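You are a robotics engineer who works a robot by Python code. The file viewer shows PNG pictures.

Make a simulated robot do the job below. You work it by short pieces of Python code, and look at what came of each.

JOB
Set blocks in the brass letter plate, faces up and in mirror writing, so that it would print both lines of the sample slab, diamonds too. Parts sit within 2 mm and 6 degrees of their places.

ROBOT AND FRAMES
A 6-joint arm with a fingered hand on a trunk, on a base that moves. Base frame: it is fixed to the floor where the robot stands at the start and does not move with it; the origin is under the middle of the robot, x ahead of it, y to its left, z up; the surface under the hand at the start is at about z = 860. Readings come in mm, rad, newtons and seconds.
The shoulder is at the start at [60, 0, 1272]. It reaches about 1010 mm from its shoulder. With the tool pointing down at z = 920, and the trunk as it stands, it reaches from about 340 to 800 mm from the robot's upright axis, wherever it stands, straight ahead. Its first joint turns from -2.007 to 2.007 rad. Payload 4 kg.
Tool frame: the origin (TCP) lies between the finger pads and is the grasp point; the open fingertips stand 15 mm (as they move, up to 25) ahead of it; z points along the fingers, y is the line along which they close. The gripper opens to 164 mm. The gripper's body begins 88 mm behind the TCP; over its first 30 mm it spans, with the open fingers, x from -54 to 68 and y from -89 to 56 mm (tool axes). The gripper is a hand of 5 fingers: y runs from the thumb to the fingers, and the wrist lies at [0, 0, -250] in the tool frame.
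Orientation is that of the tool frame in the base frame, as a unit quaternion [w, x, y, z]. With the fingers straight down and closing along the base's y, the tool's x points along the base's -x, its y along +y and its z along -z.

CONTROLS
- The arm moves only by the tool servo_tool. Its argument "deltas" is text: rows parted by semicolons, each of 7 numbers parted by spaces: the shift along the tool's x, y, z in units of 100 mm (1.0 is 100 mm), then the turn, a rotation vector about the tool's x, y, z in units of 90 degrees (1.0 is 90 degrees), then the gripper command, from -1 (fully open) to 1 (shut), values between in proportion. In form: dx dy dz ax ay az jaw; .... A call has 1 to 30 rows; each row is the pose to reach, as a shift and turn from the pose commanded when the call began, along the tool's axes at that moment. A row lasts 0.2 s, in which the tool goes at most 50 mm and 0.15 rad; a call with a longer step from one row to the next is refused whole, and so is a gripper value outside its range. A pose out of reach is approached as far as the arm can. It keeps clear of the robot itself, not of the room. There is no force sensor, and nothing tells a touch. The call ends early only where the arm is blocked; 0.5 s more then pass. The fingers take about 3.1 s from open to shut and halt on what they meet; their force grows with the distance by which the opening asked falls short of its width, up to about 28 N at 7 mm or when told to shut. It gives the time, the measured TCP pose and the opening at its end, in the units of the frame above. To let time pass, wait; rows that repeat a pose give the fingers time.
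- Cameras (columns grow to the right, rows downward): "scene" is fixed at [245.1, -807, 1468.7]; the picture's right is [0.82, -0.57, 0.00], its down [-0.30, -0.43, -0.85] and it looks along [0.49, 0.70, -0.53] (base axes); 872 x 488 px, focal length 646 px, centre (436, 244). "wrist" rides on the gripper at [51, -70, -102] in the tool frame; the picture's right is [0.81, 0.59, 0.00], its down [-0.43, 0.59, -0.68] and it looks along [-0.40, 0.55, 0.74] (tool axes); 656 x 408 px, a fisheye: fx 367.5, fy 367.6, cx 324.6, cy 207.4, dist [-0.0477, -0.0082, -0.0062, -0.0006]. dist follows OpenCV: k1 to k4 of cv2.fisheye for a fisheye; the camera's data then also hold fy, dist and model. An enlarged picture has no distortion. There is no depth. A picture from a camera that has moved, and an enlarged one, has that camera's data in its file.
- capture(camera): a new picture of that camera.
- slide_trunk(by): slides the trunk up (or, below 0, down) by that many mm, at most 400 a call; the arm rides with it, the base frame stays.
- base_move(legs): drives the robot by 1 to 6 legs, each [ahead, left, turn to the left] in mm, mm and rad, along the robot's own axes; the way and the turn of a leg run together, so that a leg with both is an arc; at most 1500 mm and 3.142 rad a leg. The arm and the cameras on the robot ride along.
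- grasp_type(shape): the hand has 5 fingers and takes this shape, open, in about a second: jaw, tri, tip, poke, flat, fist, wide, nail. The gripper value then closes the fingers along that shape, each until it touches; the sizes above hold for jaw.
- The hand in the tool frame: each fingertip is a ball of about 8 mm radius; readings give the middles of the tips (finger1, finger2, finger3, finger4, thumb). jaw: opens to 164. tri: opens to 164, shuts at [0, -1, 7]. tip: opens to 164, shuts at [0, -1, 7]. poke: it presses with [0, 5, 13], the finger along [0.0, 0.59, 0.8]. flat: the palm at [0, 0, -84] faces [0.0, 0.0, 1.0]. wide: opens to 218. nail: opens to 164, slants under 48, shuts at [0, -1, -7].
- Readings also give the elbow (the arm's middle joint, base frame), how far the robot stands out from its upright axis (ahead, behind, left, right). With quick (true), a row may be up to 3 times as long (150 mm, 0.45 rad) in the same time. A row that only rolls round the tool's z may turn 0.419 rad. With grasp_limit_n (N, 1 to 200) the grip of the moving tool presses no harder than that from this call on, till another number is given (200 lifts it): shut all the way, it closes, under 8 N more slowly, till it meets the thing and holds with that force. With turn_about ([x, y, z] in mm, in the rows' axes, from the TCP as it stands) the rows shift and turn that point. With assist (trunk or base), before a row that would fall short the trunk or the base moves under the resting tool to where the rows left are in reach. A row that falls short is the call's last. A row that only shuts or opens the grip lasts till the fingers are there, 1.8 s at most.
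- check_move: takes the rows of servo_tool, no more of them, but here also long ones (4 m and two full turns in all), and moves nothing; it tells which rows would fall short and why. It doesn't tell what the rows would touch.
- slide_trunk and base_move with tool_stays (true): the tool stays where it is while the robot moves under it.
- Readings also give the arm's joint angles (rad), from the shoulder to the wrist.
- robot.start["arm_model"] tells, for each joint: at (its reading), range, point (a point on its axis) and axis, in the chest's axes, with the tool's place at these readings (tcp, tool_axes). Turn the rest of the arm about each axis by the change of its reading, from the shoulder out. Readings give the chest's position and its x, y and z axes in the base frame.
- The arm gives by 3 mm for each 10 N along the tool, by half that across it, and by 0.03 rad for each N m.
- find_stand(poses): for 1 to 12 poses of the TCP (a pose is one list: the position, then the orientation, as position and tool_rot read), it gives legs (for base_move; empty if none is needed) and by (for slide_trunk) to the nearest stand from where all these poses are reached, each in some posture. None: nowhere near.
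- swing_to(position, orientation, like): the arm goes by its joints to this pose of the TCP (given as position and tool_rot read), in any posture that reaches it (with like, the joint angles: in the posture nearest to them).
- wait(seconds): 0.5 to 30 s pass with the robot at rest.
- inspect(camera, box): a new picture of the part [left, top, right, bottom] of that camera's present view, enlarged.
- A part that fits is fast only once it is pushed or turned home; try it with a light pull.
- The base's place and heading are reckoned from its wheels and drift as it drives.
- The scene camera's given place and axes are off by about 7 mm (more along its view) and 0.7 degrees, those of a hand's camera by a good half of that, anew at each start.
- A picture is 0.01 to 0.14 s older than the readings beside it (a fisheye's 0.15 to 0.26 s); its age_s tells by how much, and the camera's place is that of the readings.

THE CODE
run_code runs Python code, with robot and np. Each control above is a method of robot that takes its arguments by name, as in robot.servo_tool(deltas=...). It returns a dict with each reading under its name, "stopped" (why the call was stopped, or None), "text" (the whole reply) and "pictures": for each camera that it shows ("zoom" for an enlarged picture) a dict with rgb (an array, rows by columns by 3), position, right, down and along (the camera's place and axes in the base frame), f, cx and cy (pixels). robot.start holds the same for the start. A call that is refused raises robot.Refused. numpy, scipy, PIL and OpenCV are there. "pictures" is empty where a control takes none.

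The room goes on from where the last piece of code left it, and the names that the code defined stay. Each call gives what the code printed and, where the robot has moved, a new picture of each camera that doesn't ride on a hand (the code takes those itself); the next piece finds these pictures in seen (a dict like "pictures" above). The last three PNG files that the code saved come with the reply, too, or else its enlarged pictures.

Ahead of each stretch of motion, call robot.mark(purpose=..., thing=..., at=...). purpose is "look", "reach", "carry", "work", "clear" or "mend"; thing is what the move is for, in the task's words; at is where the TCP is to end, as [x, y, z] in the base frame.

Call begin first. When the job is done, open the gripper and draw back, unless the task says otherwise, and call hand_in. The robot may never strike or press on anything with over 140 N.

Request:
begin()

```text
The code runs in /workdir/runs/start0.
clock: 0.0
position: [519.8, 26.1, 1127.0]
tool_rot: [0.0, 0.001, 1.0, 0.0]
gripper_width: 164.2
shape: jaw
fingertips: [[84.6, -27.2, 6.7], [53.5, 72.9, 7.0], [-53.3, 72.7, 6.8], [-85.3, -28.2, 6.5], [0.2, -90.1, 6.7]]
joint angles: [-0.054, 0.241, 0.0, 2.021, 0.0, 0.88, -1.517]
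elbow: [182.6, 5.4, 1605.3]
trunk travel left (down, up): [-800.0, 190.0]
robot x, y, heading: [-1.0, 3.3, -0.002]
stands out: [615.0, 308.0, 308.0, 308.0]
chest position: [1.0, 0.8, 1271.6]
chest axes: [[1.0, 0.0, -0.0012], [0.0, 1.0, -0.0009], [0.0012, 0.0009, 1.0]]
at 0 s; pictures: scene
```

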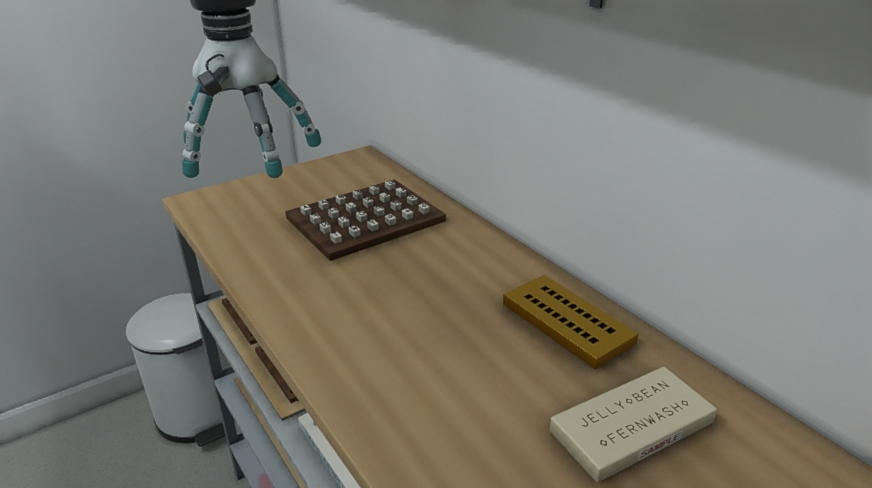

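```python
from PIL import Image
import cv2, json
print(robot.start.keys())
print(robot.start['arm_model'])
def save(p,name):
    Image.fromarray(p['rgb']).save(name)
Z={}
for n,b in dict(tray=[280,165,455,268],plate=[490,265,650,375],slab=[540,360,725,488]).items():
    r=robot.inspect(camera='scene',box=b)
    p=r['pictures']['zoom']; Z[n]=p
    print({k:v for k,v in p.items() if k!='rgb'},p['rgb'].shape)
    save(p,n+'.png')
```

```text
dict_keys(['stopped', 'text', 'clock', 'position', 'tool_rot', 'gripper_width', 'shape', 'fingertips', 'joint angles', 'elbow', 'trunk travel left (down, up)', 'robot x, y, heading', 'stands out', 'chest position', 'chest axes', 'pictures', 'arm_model'])
{'at': [-0.05323, 0.23998, 0.0, 2.02161, -0.00017, 0.88, -1.51756], 'range': [[-1.95477, 1.95477], [-0.31416, 2.70526], [0.0, 0.0], [0.03491, 2.56563], [-2.86234, 2.86234], [-1.41372, 1.41372], [-3.00197, 3.00197]], 'point': [[58.6, -1.1, -99.6], [58.5, -1.2, 0.4], [83.5, 0.1, 103.2], [179.7, 5.0, 333.9], [304.1, 11.7, 281.7], [515.8, 23.1, 106.8], [515.9, 23.2, 36.8]], 'axis': [[0.0012, 0.0009, -1.0], [-0.0533, 0.9986, 0.0008], [0.0, 0.0, 0.0], [-0.0533, 0.9986, 0.0008], [0.7704, 0.0416, -0.6362], [-0.0534, 0.9986, 0.0007], [0.0012, 0.0008, -1.0]], 'slides': [False, False, False, False, False, False, False], 'tcp': [516.1, 23.3, -143.2], 'tool_axes': [[-1.0, -0.0001, -0.0012], [-0.0001, 1.0, 0.0008], [0.0012, 0.0008, -1.0]]}
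{'position': array([ 245.1, -807. , 1468.7]), 'right': array([ 0.8188, -0.574 ,  0.    ]), 'down': array([-0.3017, -0.4304, -0.8507]), 'along': array([ 0.4883,  0.6966, -0.5256]), 'f': 3059.3, 'cx': 760.5, 'cy': 374.3, 'age_s': 0.107} (488, 872, 3)
{'position': array([ 245.1, -807. , 1468.7]), 'right': array([ 0.8188, -0.574 ,  0.    ]), 'down': array([-0.3017, -0.4304, -0.8507]), 'along': array([ 0.4883,  0.6966, -0.5256]), 'f': 2864.6, 'cx': -158.5, 'cy': -93.2, 'age_s': 0.107} (488, 872, 3)
{'position': array([ 245.1, -807. , 1468.7]), 'right': array([ 0.8188, -0.574 ,  0.    ]), 'down': array([-0.3017, -0.4304, -0.8507]), 'along': array([ 0.4883,  0.6966, -0.5256]), 'f': 2461.8, 'cx': -313.2, 'cy': -442.2, 'age_s': 0.107} (488, 872, 3)
at 0 s; pictures: tray.png, plate.png, slab.png
```

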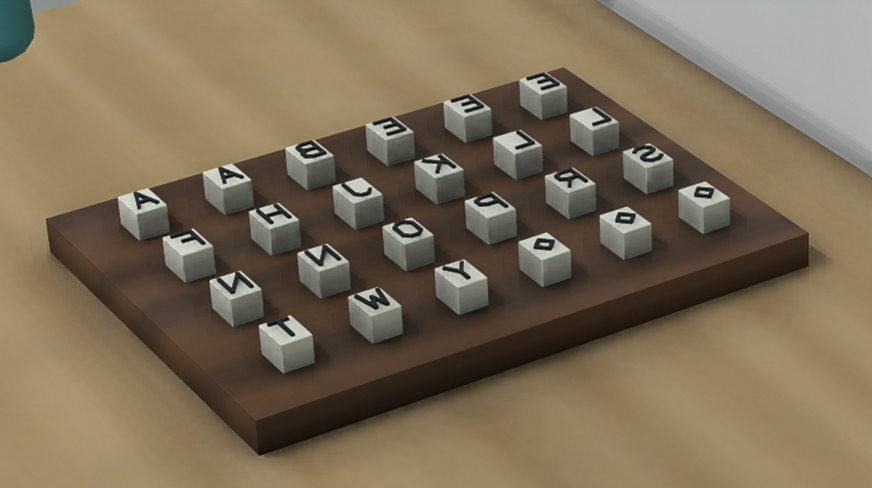

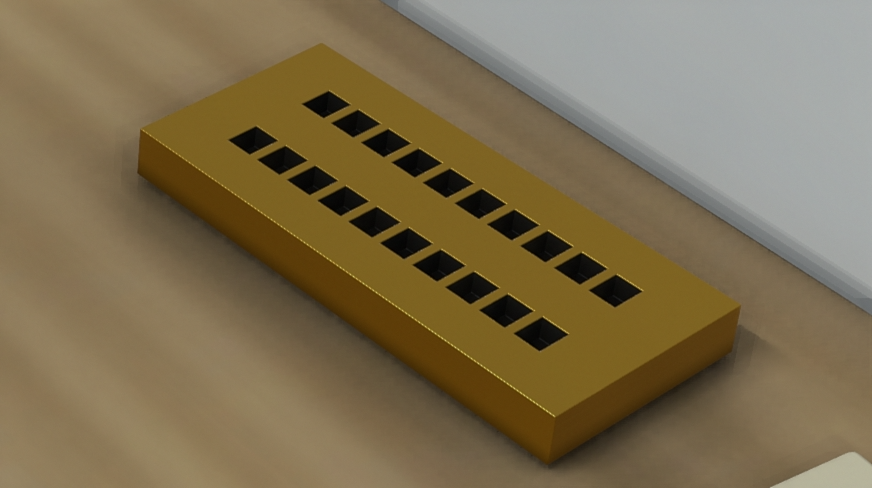

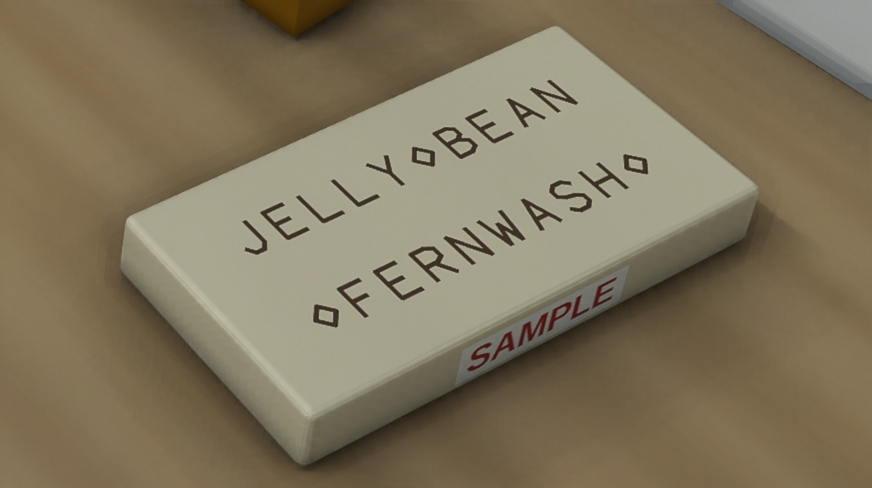

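```python
r=robot.capture(camera='wrist'); W0=r['pictures']['wrist']; print({k:v for k,v in W0.items() if k!='rgb'})
print(r['text'])
save(W0,'w0.png')
for n,b in dict(t1=[290,185,380,250],t2=[355,170,445,235]).items():
    r=robot.inspect(camera='scene',box=b)
    p=r['pictures']['zoom']; Z[n]=p
    print({k:v for k,v in p.items() if k!='rgb'},p['rgb'].shape)
    save(p,n+'.png')
```

```text
{'position': array([ 468.8,  -45.8, 1229.7]), 'right': array([-0.8083,  0.5888, -0.0015]), 'down': array([0.4325, 0.5953, 0.6772]), 'along': array([ 0.3996,  0.5467, -0.7358]), 'f': 367.5, 'cx': 324.6, 'cy': 207.4, 'fy': 367.6, 'dist': array([-0.0477, -0.0082, -0.0062, -0.0006]), 'model': 'fisheye', 'age_s': 0.219}
taken
{'position': array([ 245.1, -807. , 1468.7]), 'right': array([ 0.8188, -0.574 ,  0.    ]), 'down': array([-0.3017, -0.4304, -0.8507]), 'along': array([ 0.4883,  0.6966, -0.5256]), 'f': 4847.9, 'cx': 1194.3, 'cy': 443.0, 'age_s': 0.107} (488, 872, 3)
{'position': array([ 245.1, -807. , 1468.7]), 'right': array([ 0.8188, -0.574 ,  0.    ]), 'down': array([-0.3017, -0.4304, -0.8507]), 'along': array([ 0.4883,  0.6966, -0.5256]), 'f': 4847.9, 'cx': 706.3, 'cy': 555.6, 'age_s': 0.107} (488, 872, 3)
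at 0 s; pictures: w0.png, t1.png, t2.png
```

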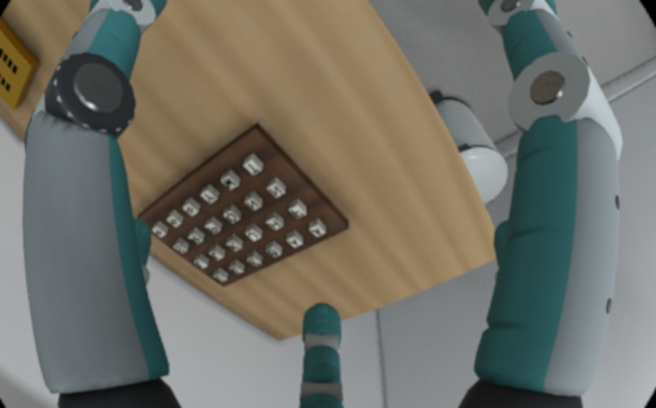

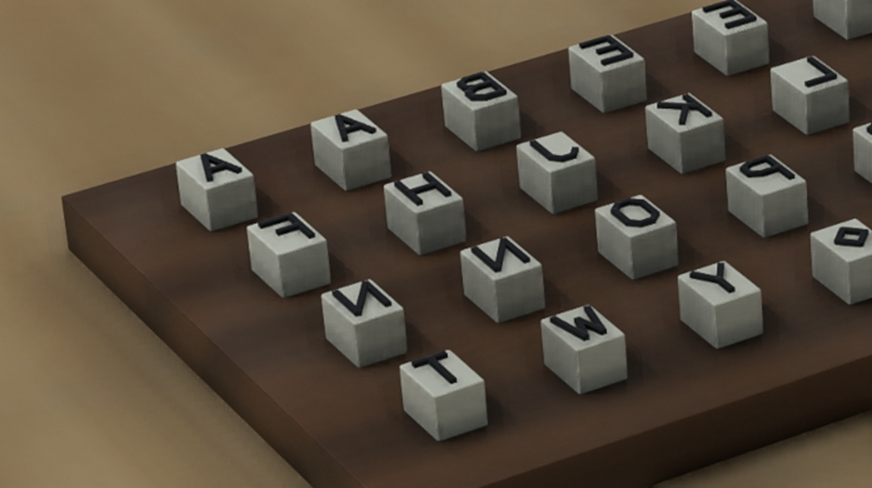

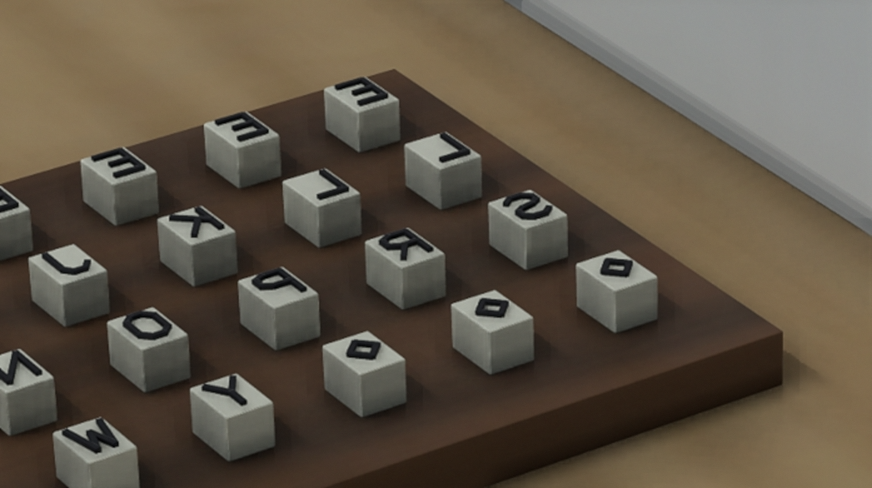

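```python
def ray(p,u,v):
    if p.get('model')=='fisheye':
        K=np.array([[p['f'],0,p['cx']],[0,p['fy'],p['cy']],[0,0,1]])
        x,y=cv2.fisheye.undistortPoints(np.array([[[u,v]]],float),K,np.array(p['dist']))[0,0]
    else:
        x=(u-p['cx'])/p['f'];y=(v-p['cy'])/p['f']
    d=p['along']+x*p['right']+y*p['down']
    return d/np.linalg.norm(d)
def hit(p,u,v,z):
    d=ray(p,u,v); o=p['position']; return o+d*(z-o[2])/d[2]
def proj(p,X):
    X=np.atleast_2d(X)-p['position']
    c=np.stack([X@p['right'],X@p['down'],X@p['along']],1)
    if p.get('model')=='fisheye':
        r=np.hypot(c[:,0],c[:,1]); th=np.arctan2(r,c[:,2]); k=p['dist']
        td=th*(1+k[0]*th**2+k[1]*th**4+k[2]*th**6+k[3]*th**8)
        return np.stack([p['cx']+p['f']*td*c[:,0]/r,p['cy']+p['fy']*td*c[:,1]/r],1)
    return np.stack([p['cx']+p['f']*c[:,0]/c[:,2],p['cy']+p['f']*c[:,1]/c[:,2]],1)
np.set_printoptions(precision=2,suppress=True,linewidth=150)
def height(p,bot,top,z0):
    B=hit(p,*bot,z0); d=ray(p,*top); o=p['position']
    t=((B-o)[:2]@d[:2])/(d[:2]@d[:2]); return B,(o+t*d)
print('tray',height(Z['tray'],(259,455),(257,421),860),height(Z['tray'],(808,266),(808,233),860))
print('plate',height(Z['plate'],(551,464),(555,416),860),height(Z['plate'],(138,172),(140,129),860))
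for uv in [(257,421),(808,233),(563,67),(46,218)]: print(hit(Z['tray'],*uv,874))
for uv in [(555,416),(741,307),(322,43),(140,129)]: print(hit(Z['plate'],*uv,880))
for uv in [(326,104),(616,291),(253,140),(542,334)]: print(hit(Z['plate'],*uv,880))
print('block T',height(Z['t1'],(440,440),(438,397),874))
for uv in [(438,397),(486,381),(447,349),(400,365)]: print(hit(Z['t1'],*uv,886))
for n,b in dict(p1=[515,275,595,325],p2=[560,305,640,355]).items():
    r=robot.inspect(camera='scene',box=b)
    p=r['pictures']['zoom']; Z[n]=p
    save(p,n+'.png')
r=robot.inspect(camera='wrist',box=[130,110,360,300]); Z['w0']=r['pictures']['zoom']; save(Z['w0'],'wz.png')
print({k:v for k,v in Z['w0'].items() if k!='rgb'})
```

```text
tray (array([629.53,  58.6 , 860.  ]), array([630.01,  58.39, 874.58])) (array([873.71,  56.54, 860.  ]), array([873.61,  56.61, 875.14]))
plate (array([ 802.13, -392.39,  860.  ]), array([ 801.38, -391.39,  879.14])) (array([ 794.14, -205.36,  860.  ]), array([ 793.9 , -205.15,  878.64]))
[630.39  59.23 874.  ]
[874.82  58.27 874.  ]
[874.38 242.68 874.  ]
[630.54 244.71 874.  ]
[ 800.57 -391.99  880.  ]
[ 887.52 -390.23  880.  ]
[ 880.86 -203.94  880.  ]
[ 792.63 -206.54  880.  ]
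[ 855.82 -232.68  880.  ]
[ 860.97 -361.88  880.  ]
[ 820.45 -233.88  880.  ]
[ 825.74 -363.04  880.  ]
block T (array([654.07,  83.43, 874.  ]), array([654.51,  83.22, 885.69]))
[654.29  82.74 886.  ]
[666.83  82.77 886.  ]
[666.22 101.12 886.  ]
[653.74 100.86 886.  ]
{'position': array([ 468.8,  -45.8, 1229.7]), 'right': array([-0.81,  0.59, -0.  ]), 'down': array([0.43, 0.6 , 0.68]), 'along': array([ 0.4 ,  0.55, -0.74]), 'f': 917.1, 'cx': 564.9, 'cy': 335.2, 'age_s': 0.219}
at 0 s; pictures: p1.png, p2.png, wz.png
```

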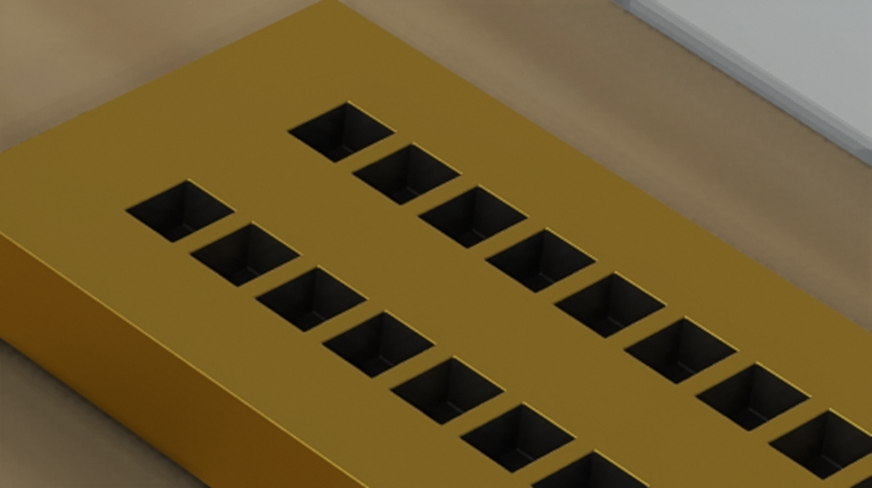

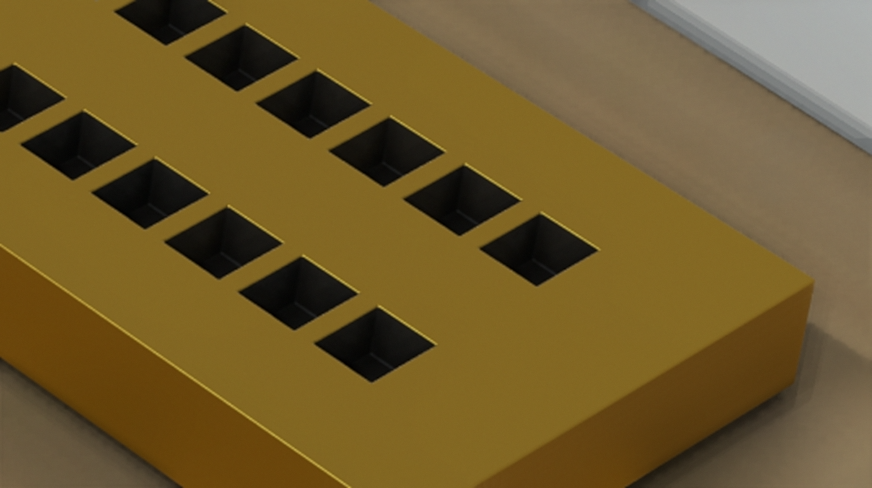

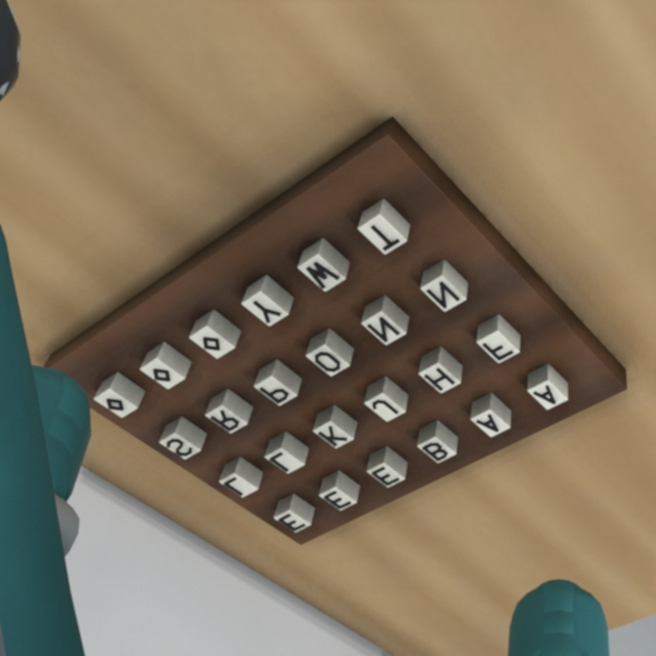

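```python
S=robot.start['pictures']['scene']
for uv in [(163,199),(260,343),(355,480),(371,146),(600,299),(871,484)]: print(uv,hit(S,*uv,860))
for n,b in dict(a=[250,100,450,230],b=[120,180,420,488],c=[500,0,872,208]).items():
    r=robot.inspect(camera='scene',box=b)
    p=r['pictures']['zoom']; Z[n]=p
    save(p,n+'.png')
print(robot.find_stand(poses=[[850,215,885,0,0,1,0],[654,90,885,0,0,1,0],[861,-362,890,0,0.7071,0.7071,0],[861,-362,950,0,0.7071,0.7071,0]])['text'])
```

```text
(163, 199) [458.05 458.25 860.  ]
(260, 343) [448.17 -76.72 860.  ]
(355, 480) [ 445.43 -362.19  860.  ]
(371, 146) [938.51 451.44 860.  ]
(600, 299) [ 927.59 -283.7   860.  ]
(871, 484) [ 915.97 -698.59  860.  ]
legs: [[150.0, -75.0, 0.0]]
by: -100.0
at 0 s; pictures: scene, a.png, b.png, c.png
```

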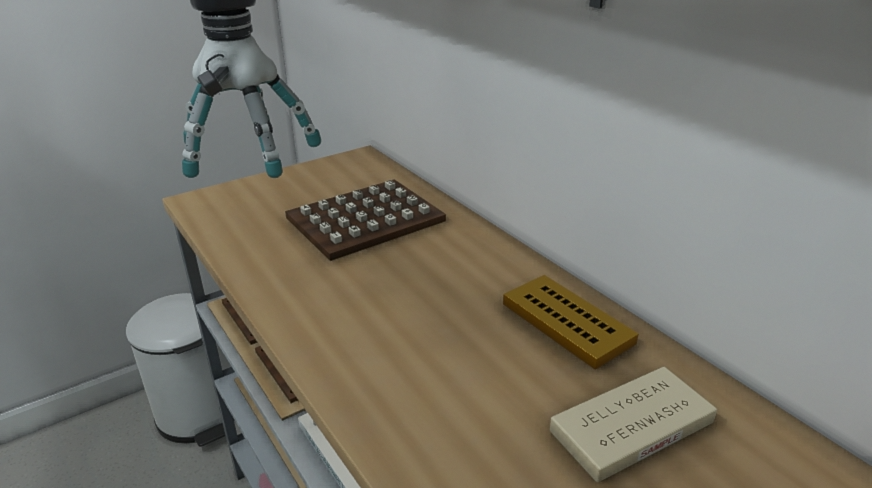

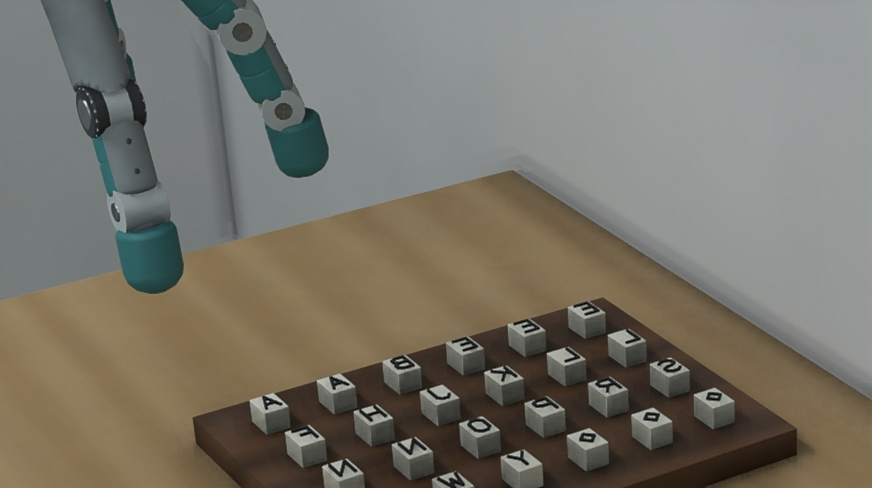

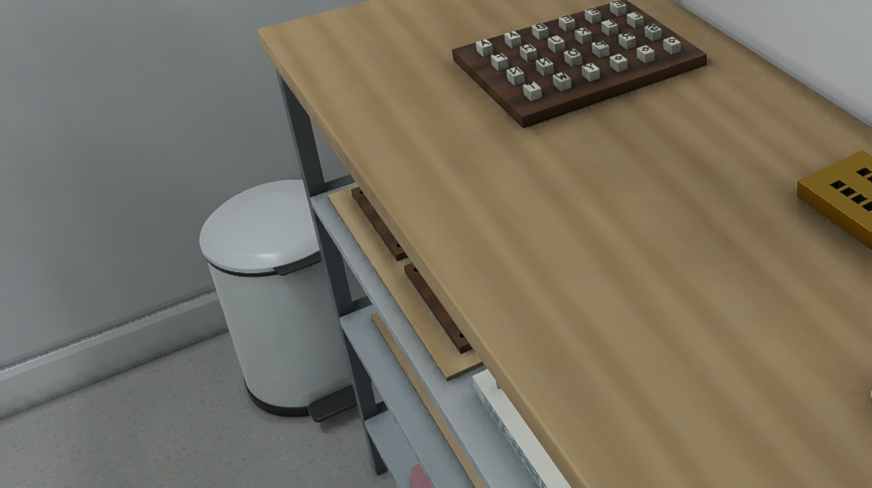

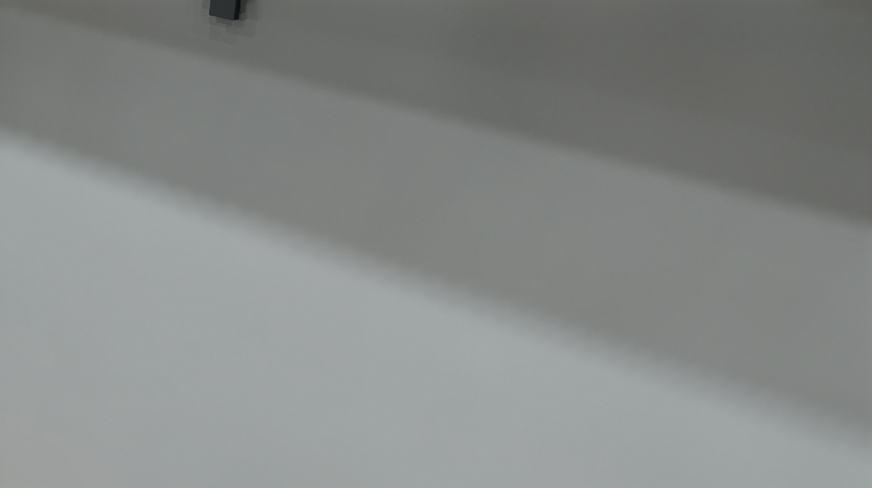

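```python
for uv in [(0,418),(225,335),(380,474)]: print(uv,hit(Z['b'],*uv,0))
def hitax(p,u,v,ax,val):
    d=ray(p,u,v); o=p['position']; return o+d*(val-o[ax])/d[ax]
yl=hit(Z['b'],225,335,0)[1]
for uv in [(213,35),(234,235)]: print('corner',hitax(Z['a'],*uv,1,yl))
print('bracket',hitax(S,597,8,0,945))
print(hitax(Z['b'],312,197,0,470),hitax(Z['b'],447,380,0,460))
for n,b in dict(a=[260,0,340,170],b=[340,120,440,180],c=[560,260,700,340]).items():
    r=robot.inspect(camera='scene',box=b)
    p=r['pictures']['zoom']; Z[n+'2']=p
    save(p,n+'.png')
```

```text
(0, 418) [-48.91 963.55   0.  ]
(225, 335) [340.24 946.99   0.  ]
(380, 474) [473.1  448.64   0.  ]
corner [947.86 946.99 801.77]
corner [944.7  946.99 630.24]
bracket [ 945.   -187.27 1281.53]
[470.   438.09 601.64] [460.   -77.68 697.55]
at 0 s; pictures: a.png, b.png, c.png
```

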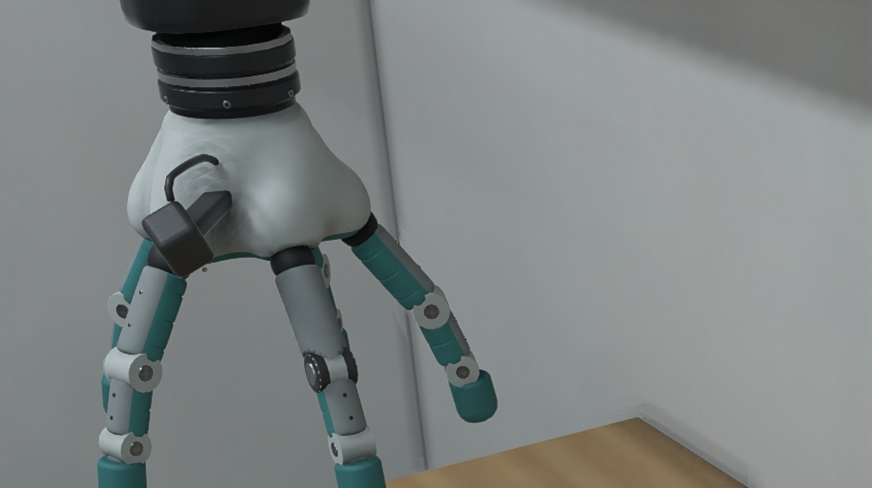

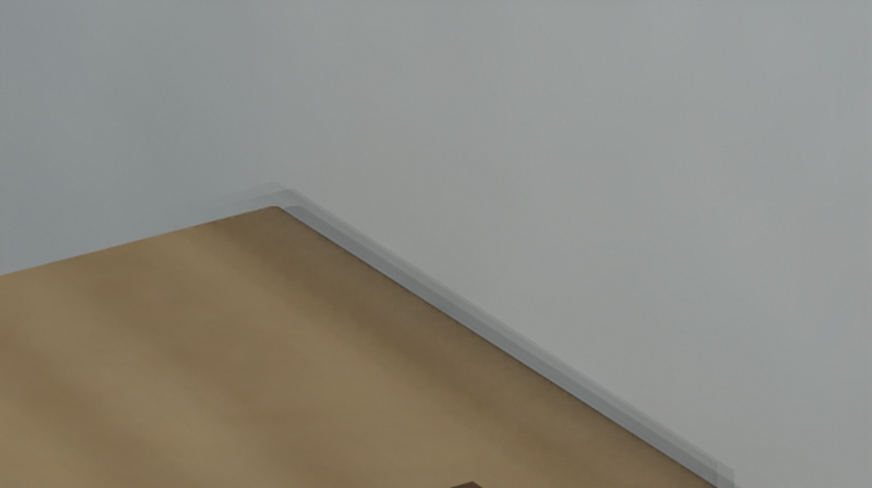

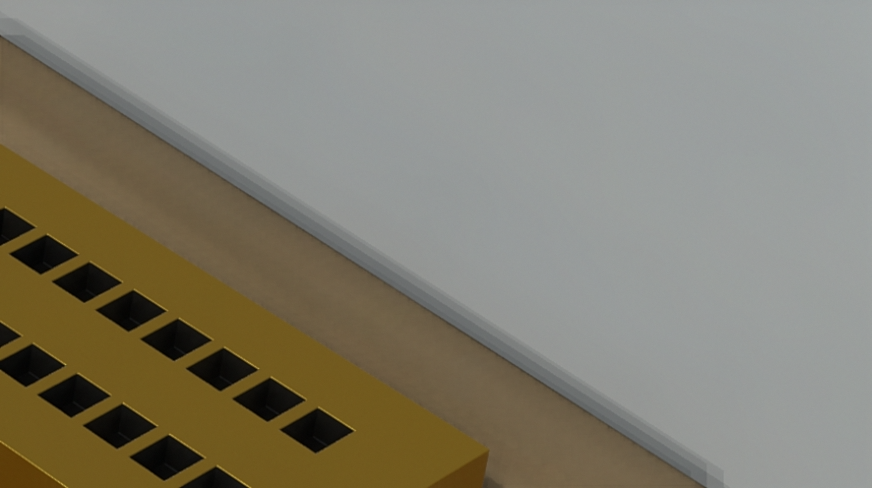

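```python
def tri(obs):
    A=np.zeros((3,3));b=np.zeros(3)
    for p,u,v in obs:
        d=ray(p,u,v);M=np.eye(3)-np.outer(d,d);A+=M;b+=M@p['position']
    X=np.linalg.solve(A,b)
    e=[np.linalg.norm(np.cross(X-p['position'],ray(p,u,v))) for p,u,v in obs]
    return X,np.array(e)
print(tri([(Z['tray'],257,421),(Z['w0'],392,131)]))
print(tri([(Z['tray'],46,218),(Z['w0'],626,389)]))
print(tri([(Z['tray'],563,67),(Z['w0'],302,544)]))
print(tri([(S,371,146),(W0,281,340)]))
for uv in [(497,258),(370,0),(430,100),(281,340),(20,140)]: print(uv,hit(W0,*uv,860))
from scipy.spatial.transform import Rotation as Rot
def Rq(q): return Rot.from_quat([q[1],q[2],q[3],q[0]])
def rowsfor(P0,R0,poses):
    out=[]
    for P,R,j in poses:
        d=R0.inv().apply(np.array(P)-P0)/100; a=(R0.inv()*R).as_rotvec()/(np.pi/2)
        out.append(' '.join('%.5f'%x for x in [*d,*a,j]))
    return '; '.join(out)
P0=np.array(robot.start['position']);R0=Rq(robot.start['tool_rot'])
Rdown=Rq([0,0,1,0])
def RZ(deg): return Rot.from_euler('z',deg,degrees=True)*Rdown
for P,R in [([850-120,215+85,890],RZ(0)),([861-120,-363+85,890],RZ(-90)),([861-120,-363+85,950],RZ(-90))]:
    print(robot.check_move(deltas=rowsfor(P0,R0,[(P,R,-1)]))['text'])
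```

```text
(array([647.47,  79.18, 863.35]), array([8.67, 8.67]))
(array([656.89, 287.33, 853.4 ]), array([11.17, 11.17]))
(array([885.91, 251.21, 880.87]), array([13.16, 13.16]))
(array([950.03, 463.66, 868.15]), array([14.47, 14.47]))
(497, 258) [496.03 503.88 860.  ]
(370, 0) [469.64  30.52 860.  ]
(430, 100) [475.18 165.3  860.  ]
(281, 340) [985.54 497.08 860.  ]
(20, 140) [ 977.6  -175.92  860.  ]
every row is in reach
fingertips at the last pose, as now bent (base frame): [[642.0, 270.0, 884.0], [674.0, 372.0, 884.0], [780.0, 372.0, 884.0], [812.0, 271.0, 884.0], [727.0, 209.0, 884.0]]
every row is in reach
fingertips at the last pose, as now bent (base frame): [[711.0, -194.0, 884.0], [812.0, -226.0, 884.0], [812.0, -332.0, 884.0], [711.0, -364.0, 884.0], [649.0, -280.0, 884.0]]
every row is in reach
fingertips at the last pose, as now bent (base frame): [[711.0, -194.0, 944.0], [812.0, -226.0, 944.0], [812.0, -332.0, 944.0], [711.0, -364.0, 944.0], [649.0, -280.0, 944.0]]
at 0 s; pictures: scene
```

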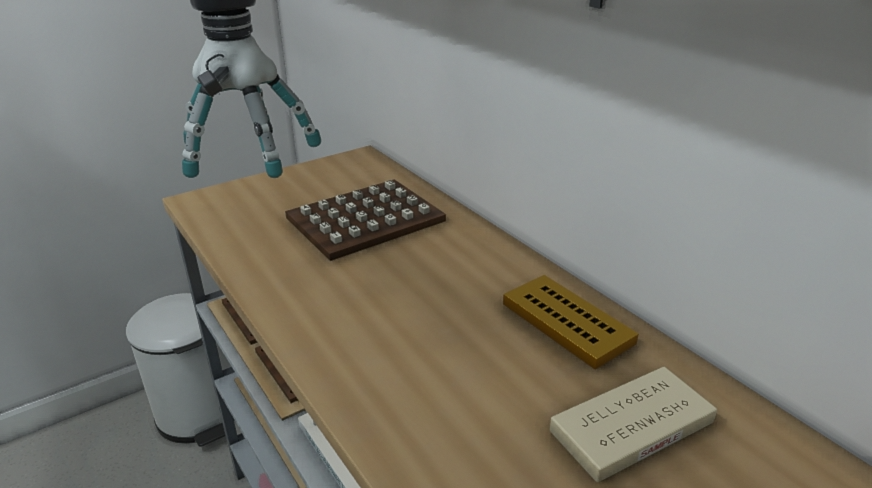

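```python
robot.mark(purpose='reach',thing='letter blocks in the tray',at=[640,-55,1047])
r=robot.base_move(legs=[[122,-80,0]]); print(r['text'])
r=robot.slide_trunk(by=-80); print(r['text'])
r=robot.grasp_type(shape='tip'); print(r['text'])
last=r
W1=robot.capture(camera='wrist')['pictures']['wrist']; save(W1,'w.png')
```

```text
clock: 1.8
position: [639.8, -57.6, 1126.4]
tool_rot: [-0.001, 0.002, 1.0, -0.001]
gripper_width: 164.2
shape: jaw
fingertips: [[84.6, -27.2, 6.7], [53.5, 72.9, 7.0], [-53.3, 72.7, 6.8], [-85.3, -28.2, 6.5], [0.2, -90.1, 6.7]]
joint angles: [-0.052, 0.243, 0.0, 2.019, -0.002, 0.881, -1.517]
elbow: [302.0, -74.0, 1603.2]
trunk travel left (down, up): [-800.0, 190.0]
robot x, y, heading: [122.2, -81.8, -0.002]
stands out: [616.0, 338.0, 318.0, 319.0]
chest position: [122.0, -80.0, 1271.5]
chest axes: [[1.0, -0.0031, -0.0016], [0.0031, 1.0, -0.0007], [0.0016, 0.0007, 1.0]]
clock: 3.4
position: [640.7, -57.0, 1047.0]
tool_rot: [0.0, 0.002, 1.0, -0.001]
gripper_width: 164.2
shape: jaw
fingertips: [[84.6, -27.2, 6.7], [53.5, 72.9, 7.0], [-53.3, 72.7, 6.8], [-85.3, -28.2, 6.5], [0.2, -90.1, 6.7]]
joint angles: [-0.054, 0.243, 0.0, 2.018, -0.002, 0.883, -1.517]
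elbow: [303.3, -78.2, 1523.3]
trunk travel left (down, up): [-720.0, 270.0]
robot x, y, heading: [122.2, -81.8, -0.002]
stands out: [616.0, 338.0, 318.0, 319.0]
chest position: [122.0, -79.3, 1190.1]
chest axes: [[1.0, -0.003, -0.0011], [0.003, 1.0, -0.0009], [0.0011, 0.0009, 1.0]]
clock: 4.3
position: [640.7, -57.0, 1046.6]
tool_rot: [0.0, 0.002, 1.0, -0.001]
gripper_width: 164.2
shape: tip
fingertips: [[108.2, -35.1, -8.2], [53.5, 72.9, 7.0], [-53.3, 72.7, 6.8], [-109.0, -34.4, -8.7], [0.2, -90.1, 6.7]]
joint angles: [-0.054, 0.243, 0.0, 2.018, -0.002, 0.881, -1.517]
elbow: [303.3, -78.2, 1523.3]
trunk travel left (down, up): [-720.0, 270.0]
robot x, y, heading: [122.2, -81.8, -0.002]
stands out: [642.0, 338.0, 318.0, 319.0]
chest position: [122.1, -79.3, 1190.1]
chest axes: [[1.0, -0.003, -0.0012], [0.003, 1.0, -0.0009], [0.0012, 0.0009, 1.0]]
at 4 s; pictures: scene, w.png
```

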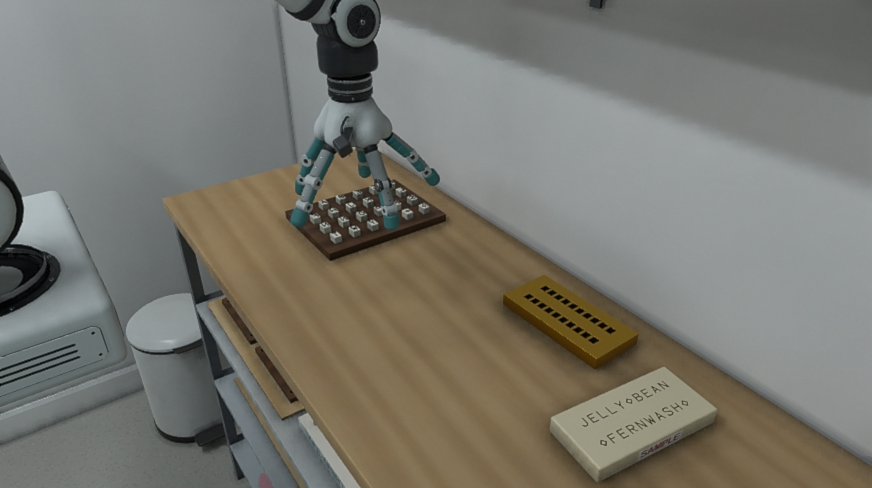

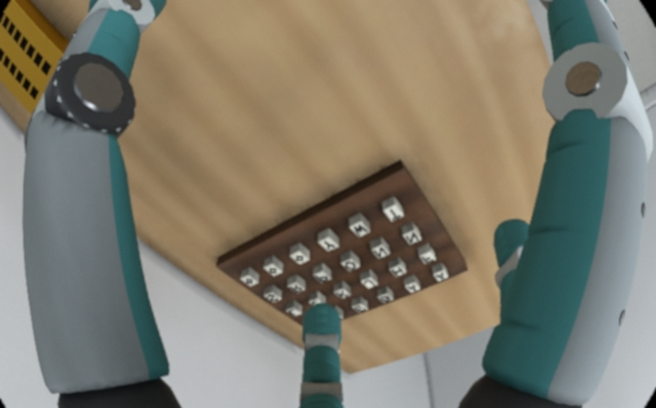

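```python
def zoom(cam,box):
    return robot.inspect(camera=cam,box=[float(x) for x in box])['pictures']['zoom']
Z['w1a']=zoom('wrist',[205,150,365,330]);Z['w1b']=zoom('wrist',[335,150,485,320]);Z['w1c']=zoom('wrist',[0,0,110,130])
for n in 'abc':
    save(Z['w1'+n],n+'.png'); print({k:v for k,v in Z['w1'+n].items() if k!='rgb'},Z['w1'+n]['rgb'].shape)
np.set_printoptions(precision=4,suppress=True,linewidth=150)
print({k:v for k,v in W1.items() if k!='rgb'})
print(last['position'],last['tool_rot'])
```

```text
{'position': array([ 588.4, -128.6, 1149.9]), 'right': array([-0.81,  0.59,  0.  ]), 'down': array([0.44, 0.59, 0.68]), 'along': array([ 0.4 ,  0.55, -0.74]), 'f': 1240.1, 'cx': 476.9, 'cy': 203.7, 'age_s': 0.227} (656, 656, 3)
{'position': array([ 588.4, -128.6, 1149.9]), 'right': array([-0.81,  0.59,  0.  ]), 'down': array([0.44, 0.59, 0.68]), 'along': array([ 0.4 ,  0.55, -0.74]), 'f': 1271.3, 'cx': -2.7, 'cy': 216.8, 'age_s': 0.227} (656, 656, 3)
{'position': array([ 588.4, -128.6, 1149.9]), 'right': array([-0.81,  0.59,  0.  ]), 'down': array([0.44, 0.59, 0.68]), 'along': array([ 0.4 ,  0.55, -0.74]), 'f': 346.1, 'cx': 742.1, 'cy': 742.1, 'age_s': 0.227} (656, 656, 3)
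{'position': array([ 588.4, -128.6, 1149.9]), 'right': array([-0.8081,  0.589 ,  0.0034]), 'down': array([0.4362, 0.5947, 0.6753]), 'along': array([ 0.3958,  0.5472, -0.7375]), 'f': 367.5, 'cx': 324.6, 'cy': 207.4, 'fy': 367.6, 'dist': array([-0.0477, -0.0082, -0.0062, -0.0006]), 'model': 'fisheye', 'age_s': 0.227}
[640.7, -57.0, 1046.6] [0.0, 0.002, 1.0, -0.001]
at 4 s; pictures: a.png, b.png, c.png
```

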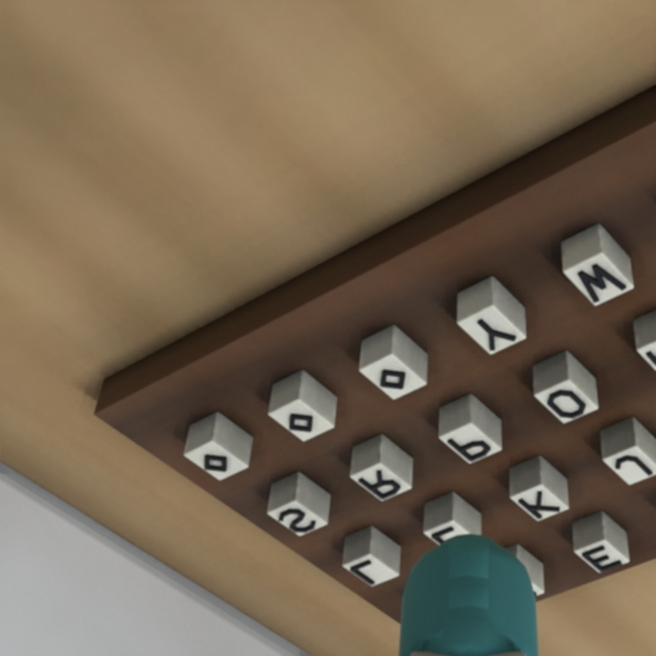

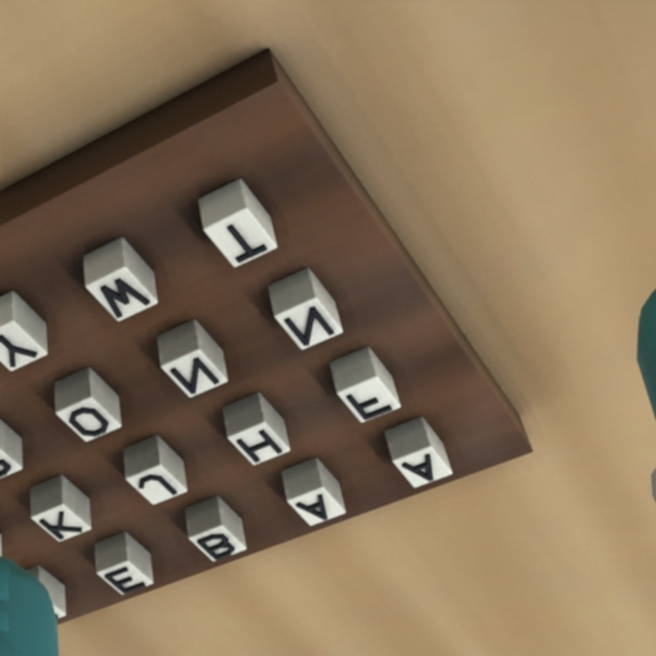

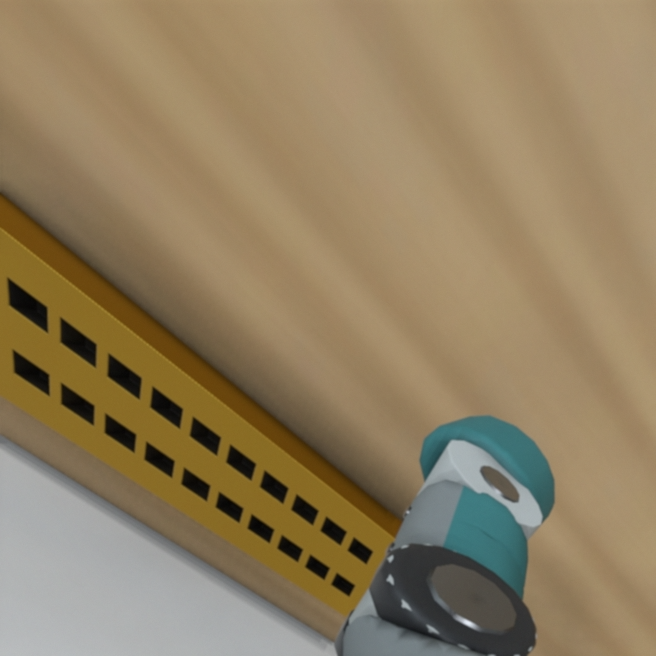

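```python
from scipy.optimize import least_squares
from scipy.ndimage import map_coordinates, gaussian_filter
def Rc(p):
    M=np.stack([p['right'],p['down'],p['along']],1); U,_,Vt=np.linalg.svd(M); return U@Vt
def corr(p,par,grp):
    q=dict(p); R=Rc(p); pos=np.array(p['position'],float)
    c=par['sc'] if grp=='s' else par['wc']
    pos=pos+R@c[:3]; R=R@Rot.from_rotvec(c[3:]).as_matrix()
    if grp!='s' and grp in par:
        n=par[grp]; pos=pos+n[:3]; R=Rot.from_rotvec(n[3:]).as_matrix()@R
    q['position']=pos;q['right'],q['down'],q['along']=R.T
    return q
def frame(v,L):
    c,s=np.cos(v[3]),np.sin(v[3]); L=np.atleast_2d(L)
    return np.stack([v[0]+c*L[:,0]-s*L[:,1],v[1]+s*L[:,0]+c*L[:,1],v[2]+L[:,2]],1)
par=dict(sc=np.zeros(6),wc=np.zeros(6),g0=np.zeros(6),g1=np.zeros(6),
 tray=np.array([765,165,874,0.]),tdim=np.array([245,185.]),grid=np.array([39,40,0,0.]),blk=np.array([12.5,18,12.]),
 plate=np.array([850,-290,880,0.03]),pdim=np.array([14.4,35.3,10.5,10.5]))
prior=dict(sc=(np.zeros(6),np.array([5,5,8,.009,.009,.009])),wc=(np.zeros(6),np.array([3,3,4,.005,.005,.005])),
 g0=(np.zeros(6),np.array([2,2,.7,.002,.002,.004])),g1=(np.zeros(6),np.array([.4,.4,.4,.002,.002,.002])))
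def solve(par,keys,fun,loss='linear',**kw):
    sizes=[len(par[k]) for k in keys]
    def un(x):
        P=dict(par);i=0
        for k,n in zip(keys,sizes): P[k]=x[i:i+n];i+=n
        return P
    def f(x):
        P=un(x); r=fun(P)
        if loss!='linear': r=np.sign(r)*np.sqrt(np.log1p(r**2))*kw.get('w',1)
        return np.concatenate([r]+[(P[k]-prior[k][0])/prior[k][1] for k in keys if k in prior])
    s=least_squares(f,np.concatenate([par[k] for k in keys]),x_scale='jac')
    C=np.linalg.pinv(s.jac.T@s.jac)
    return un(s.x),un(np.sqrt(np.diag(C))),s
def tc(P,i,j): return frame(P['tray'],[(i-.5)*P['tdim'][0],(j-.5)*P['tdim'][1],0])[0]
def holeL(P,row,k): # row 0 = far (line 1), k=0 at -y
    return np.array([(0.5-row)*P['pdim'][1],(k-4.5)*P['pdim'][0],0])
def hole(P,row,k): return frame(P['plate'],holeL(P,row,k))[0]
def blkL(P,r,c): # r=0: A row (+y)
    return np.array([(c-2.5)*P['grid'][0]+P['grid'][2],(1.5-r)*P['grid'][1]+P['grid'][3],0])
def btop(P,r,c,dx=0,dy=0): return frame(P['tray'],blkL(P,r,c)+[dx*P['blk'][0]/2,dy*P['blk'][1]/2,P['blk'][2]])[0]
clicks=[('tray','s',lambda P:tc(P,0,0),257,421),('tray','s',lambda P:tc(P,1,0),808,233),('tray','s',lambda P:tc(P,1,1),563,67),('tray','s',lambda P:tc(P,0,1),46,218),
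('w0','g0',lambda P:tc(P,0,0),392,131),('w0','g0',lambda P:tc(P,0,1),626,389),('w0','g0',lambda P:tc(P,1,1),302,544),
('w1a','g1',lambda P:tc(P,1,0),95,412),('w1b','g1',lambda P:tc(P,0,0),275,82),('w1b','g1',lambda P:tc(P,0,1),532,451),
('w1c','g1',lambda P:hole(P,1,9),28,305),('w1c','g1',lambda P:hole(P,1,0),360,549),('w1c','g1',lambda P:hole(P,0,9),31,372),('w1c','g1',lambda P:hole(P,0,0),343,584),
('plate','s',lambda P:hole(P,0,9),326,104),('plate','s',lambda P:hole(P,0,0),616,291),('plate','s',lambda P:hole(P,1,9),253,140),('plate','s',lambda P:hole(P,1,0),542,334),
('t1','s',lambda P:btop(P,3,0,-1,-1),438,397),('t1','s',lambda P:btop(P,3,0,1,-1),486,381),('t1','s',lambda P:btop(P,3,0,-1,1),400,365),('t1','s',lambda P:btop(P,3,0,-1,-1)-[0,0,P['blk'][2]],440,440),
('t1','s',lambda P:btop(P,0,0,-1,1),176,162),('t2','s',lambda P:btop(P,3,5,1,-1),657,280),('t2','s',lambda P:btop(P,0,5,-1,1),324,89),
('w1b','g1',lambda P:btop(P,3,0,-1,1),277,246),('w1b','g1',lambda P:btop(P,3,0,1,1),235,267),('w1a','g1',lambda P:btop(P,3,5,1,1),222,481)]
def fclick(P):
    return np.concatenate([(proj(corr(Z[n],P,g),f(P))[0]-[u,v])/1.2 for n,g,f,u,v in clicks])
prior['pdim']=(par['pdim'].copy(),np.array([5,5,1,1.]))
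par,sd,s=solve(par,list(par),fclick)
for k in par: print(k,par[k],sd[k])
print(fclick(par).round(1))
```

```text
sc [-245.6445   53.6819  118.2219    0.1367    0.47     -0.5991] [3.4758 3.1318 6.284  0.0021 0.0034 0.0023]
wc [-86.7279  14.9933 -37.5885  -0.159   -0.3065  -0.4745] [2.7052 2.7065 3.6859 0.0025 0.0032 0.003 ]
g0 [-27.3383 -48.0578 -18.6223  -0.0189   0.0118  -0.0028] [1.3445 1.169  0.6465 0.0018 0.0017 0.0023]
g1 [ 2.3402  0.9618  6.5284 -0.012  -0.0975  0.0234] [0.3964 0.3944 0.3897 0.0017 0.0016 0.0018]
tray [1101.268   170.7684 1006.9858    0.4991] [6.4029 5.8439 3.7518 0.0039]
tdim [705.9253 115.0101] [7.7823 1.1117]
grid [106.9762  22.9232 -53.0754   6.8932] [1.1635 0.235  1.4925 0.2894]
blk [25.3739 15.6285  8.6649] [0.5483 0.2896 0.2957]
plate [1011.5611 -298.8406 1191.0705    1.566 ] [5.3877 3.5777 3.1162 0.004 ]
pdim [35.3419  3.7474 10.5    10.5   ] [0.3561 0.1947 1.     1.    ]
[ 34.3  10.3 -39.5  -5.6  40.5   8.6   1.8 -32.2  26.3  19.6 -11.8 -44.5 -10.5  15.4  39.1  11.5 -30.7   1.6  30.8  -1.2   3.1  12.7 -51.3  28.9
  17.9 -26.5 -33.5   3.2 -50.5  33.5 -13.7 -17.9  16.8  11.4  53.3 -47.6   7.9  15.3   3.9  15.1  -4.7  -2.9 -16.3   3.9 -11.9 -30.4 -53.7   8.
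  49.8  14.5   0.4   6.8 -15.8   9.7  -9.2 -21.4]
at 4 s; pictures: none, as the robot has not moved
```

```python
clicks[10:14]=[('w1c','g1',lambda P:hole(P,1,0),28,305),('w1c','g1',lambda P:hole(P,1,9),360,549),('w1c','g1',lambda P:hole(P,0,0),31,372),('w1c','g1',lambda P:hole(P,0,9),343,584)]
par=dict(sc=np.zeros(6),wc=np.zeros(6),g0=np.zeros(6),g1=np.zeros(6),
 tray=np.array([765,165,874,0.]),tdim=np.array([245,185.]),grid=np.array([39,40,0,0.]),blk=np.array([12.5,18,12.]),
 plate=np.array([850,-290,880,0.03]),pdim=np.array([14.4,35.3,10.5,10.5]))
par,sd,s=solve(par,list(par),fclick)
for k in par: print(k,par[k],sd[k])
print(fclick(par).round(1))
```

```text
sc [-1.4656 -5.7042 -2.0438  0.007   0.0075  0.0044] [3.72   3.1222 6.6786 0.0018 0.0037 0.003 ]
wc [-0.553  -1.8837  1.4913  0.0081  0.0006 -0.0029] [2.7489 2.6853 3.7653 0.0024 0.0034 0.0035]
g0 [-0.588  -0.9191  0.0464 -0.001   0.0008  0.0054] [1.289  1.2774 0.665  0.0018 0.0017 0.0026]
g1 [ 0.0227  0.0192 -0.0489 -0.0002 -0.0002 -0.0009] [0.395  0.3945 0.3928 0.0017 0.0017 0.0018]
tray [767.8655 161.1299 881.9754  -0.0118] [4.0359 4.8269 4.3165 0.0044]
tdim [246.52   188.0543] [2.1773 1.7322]
grid [37.6742 41.6459  0.6785  1.1763] [0.3375 0.4257 0.362  0.6244]
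blk [12.9193 18.3794 11.8003] [0.2796 0.4561 0.3651]
plate [ 849.6095 -295.795   888.8994    0.0276] [4.0754 3.4082 4.1519 0.0053]
pdim [14.4711 35.594  10.5    10.5   ] [0.1297 0.529  1.     1.    ]
[ 0.2 -1.4 -0.   0.4 -0.3  0.4  0.4 -0.4 -1.3  0.7  1.8 -0.4 -0.2 -0.6 -0.   1.1  0.7 -1.1 -0.6 -0.  -0.  -0.4  0.   0.6  0.2 -0.  -0.1 -0.2 -0.1
  0.3  0.1 -0.2  0.   0.1  0.  -0.2 -1.4  0.5 -0.4  0.5  0.4 -0.   0.3  0.5  0.5 -0.4  0.7 -0.9 -0.4  0.3 -0.4  1.2 -0.2 -0.1  0.4 -1. ]
at 4 s; pictures: none, as the robot has not moved
```

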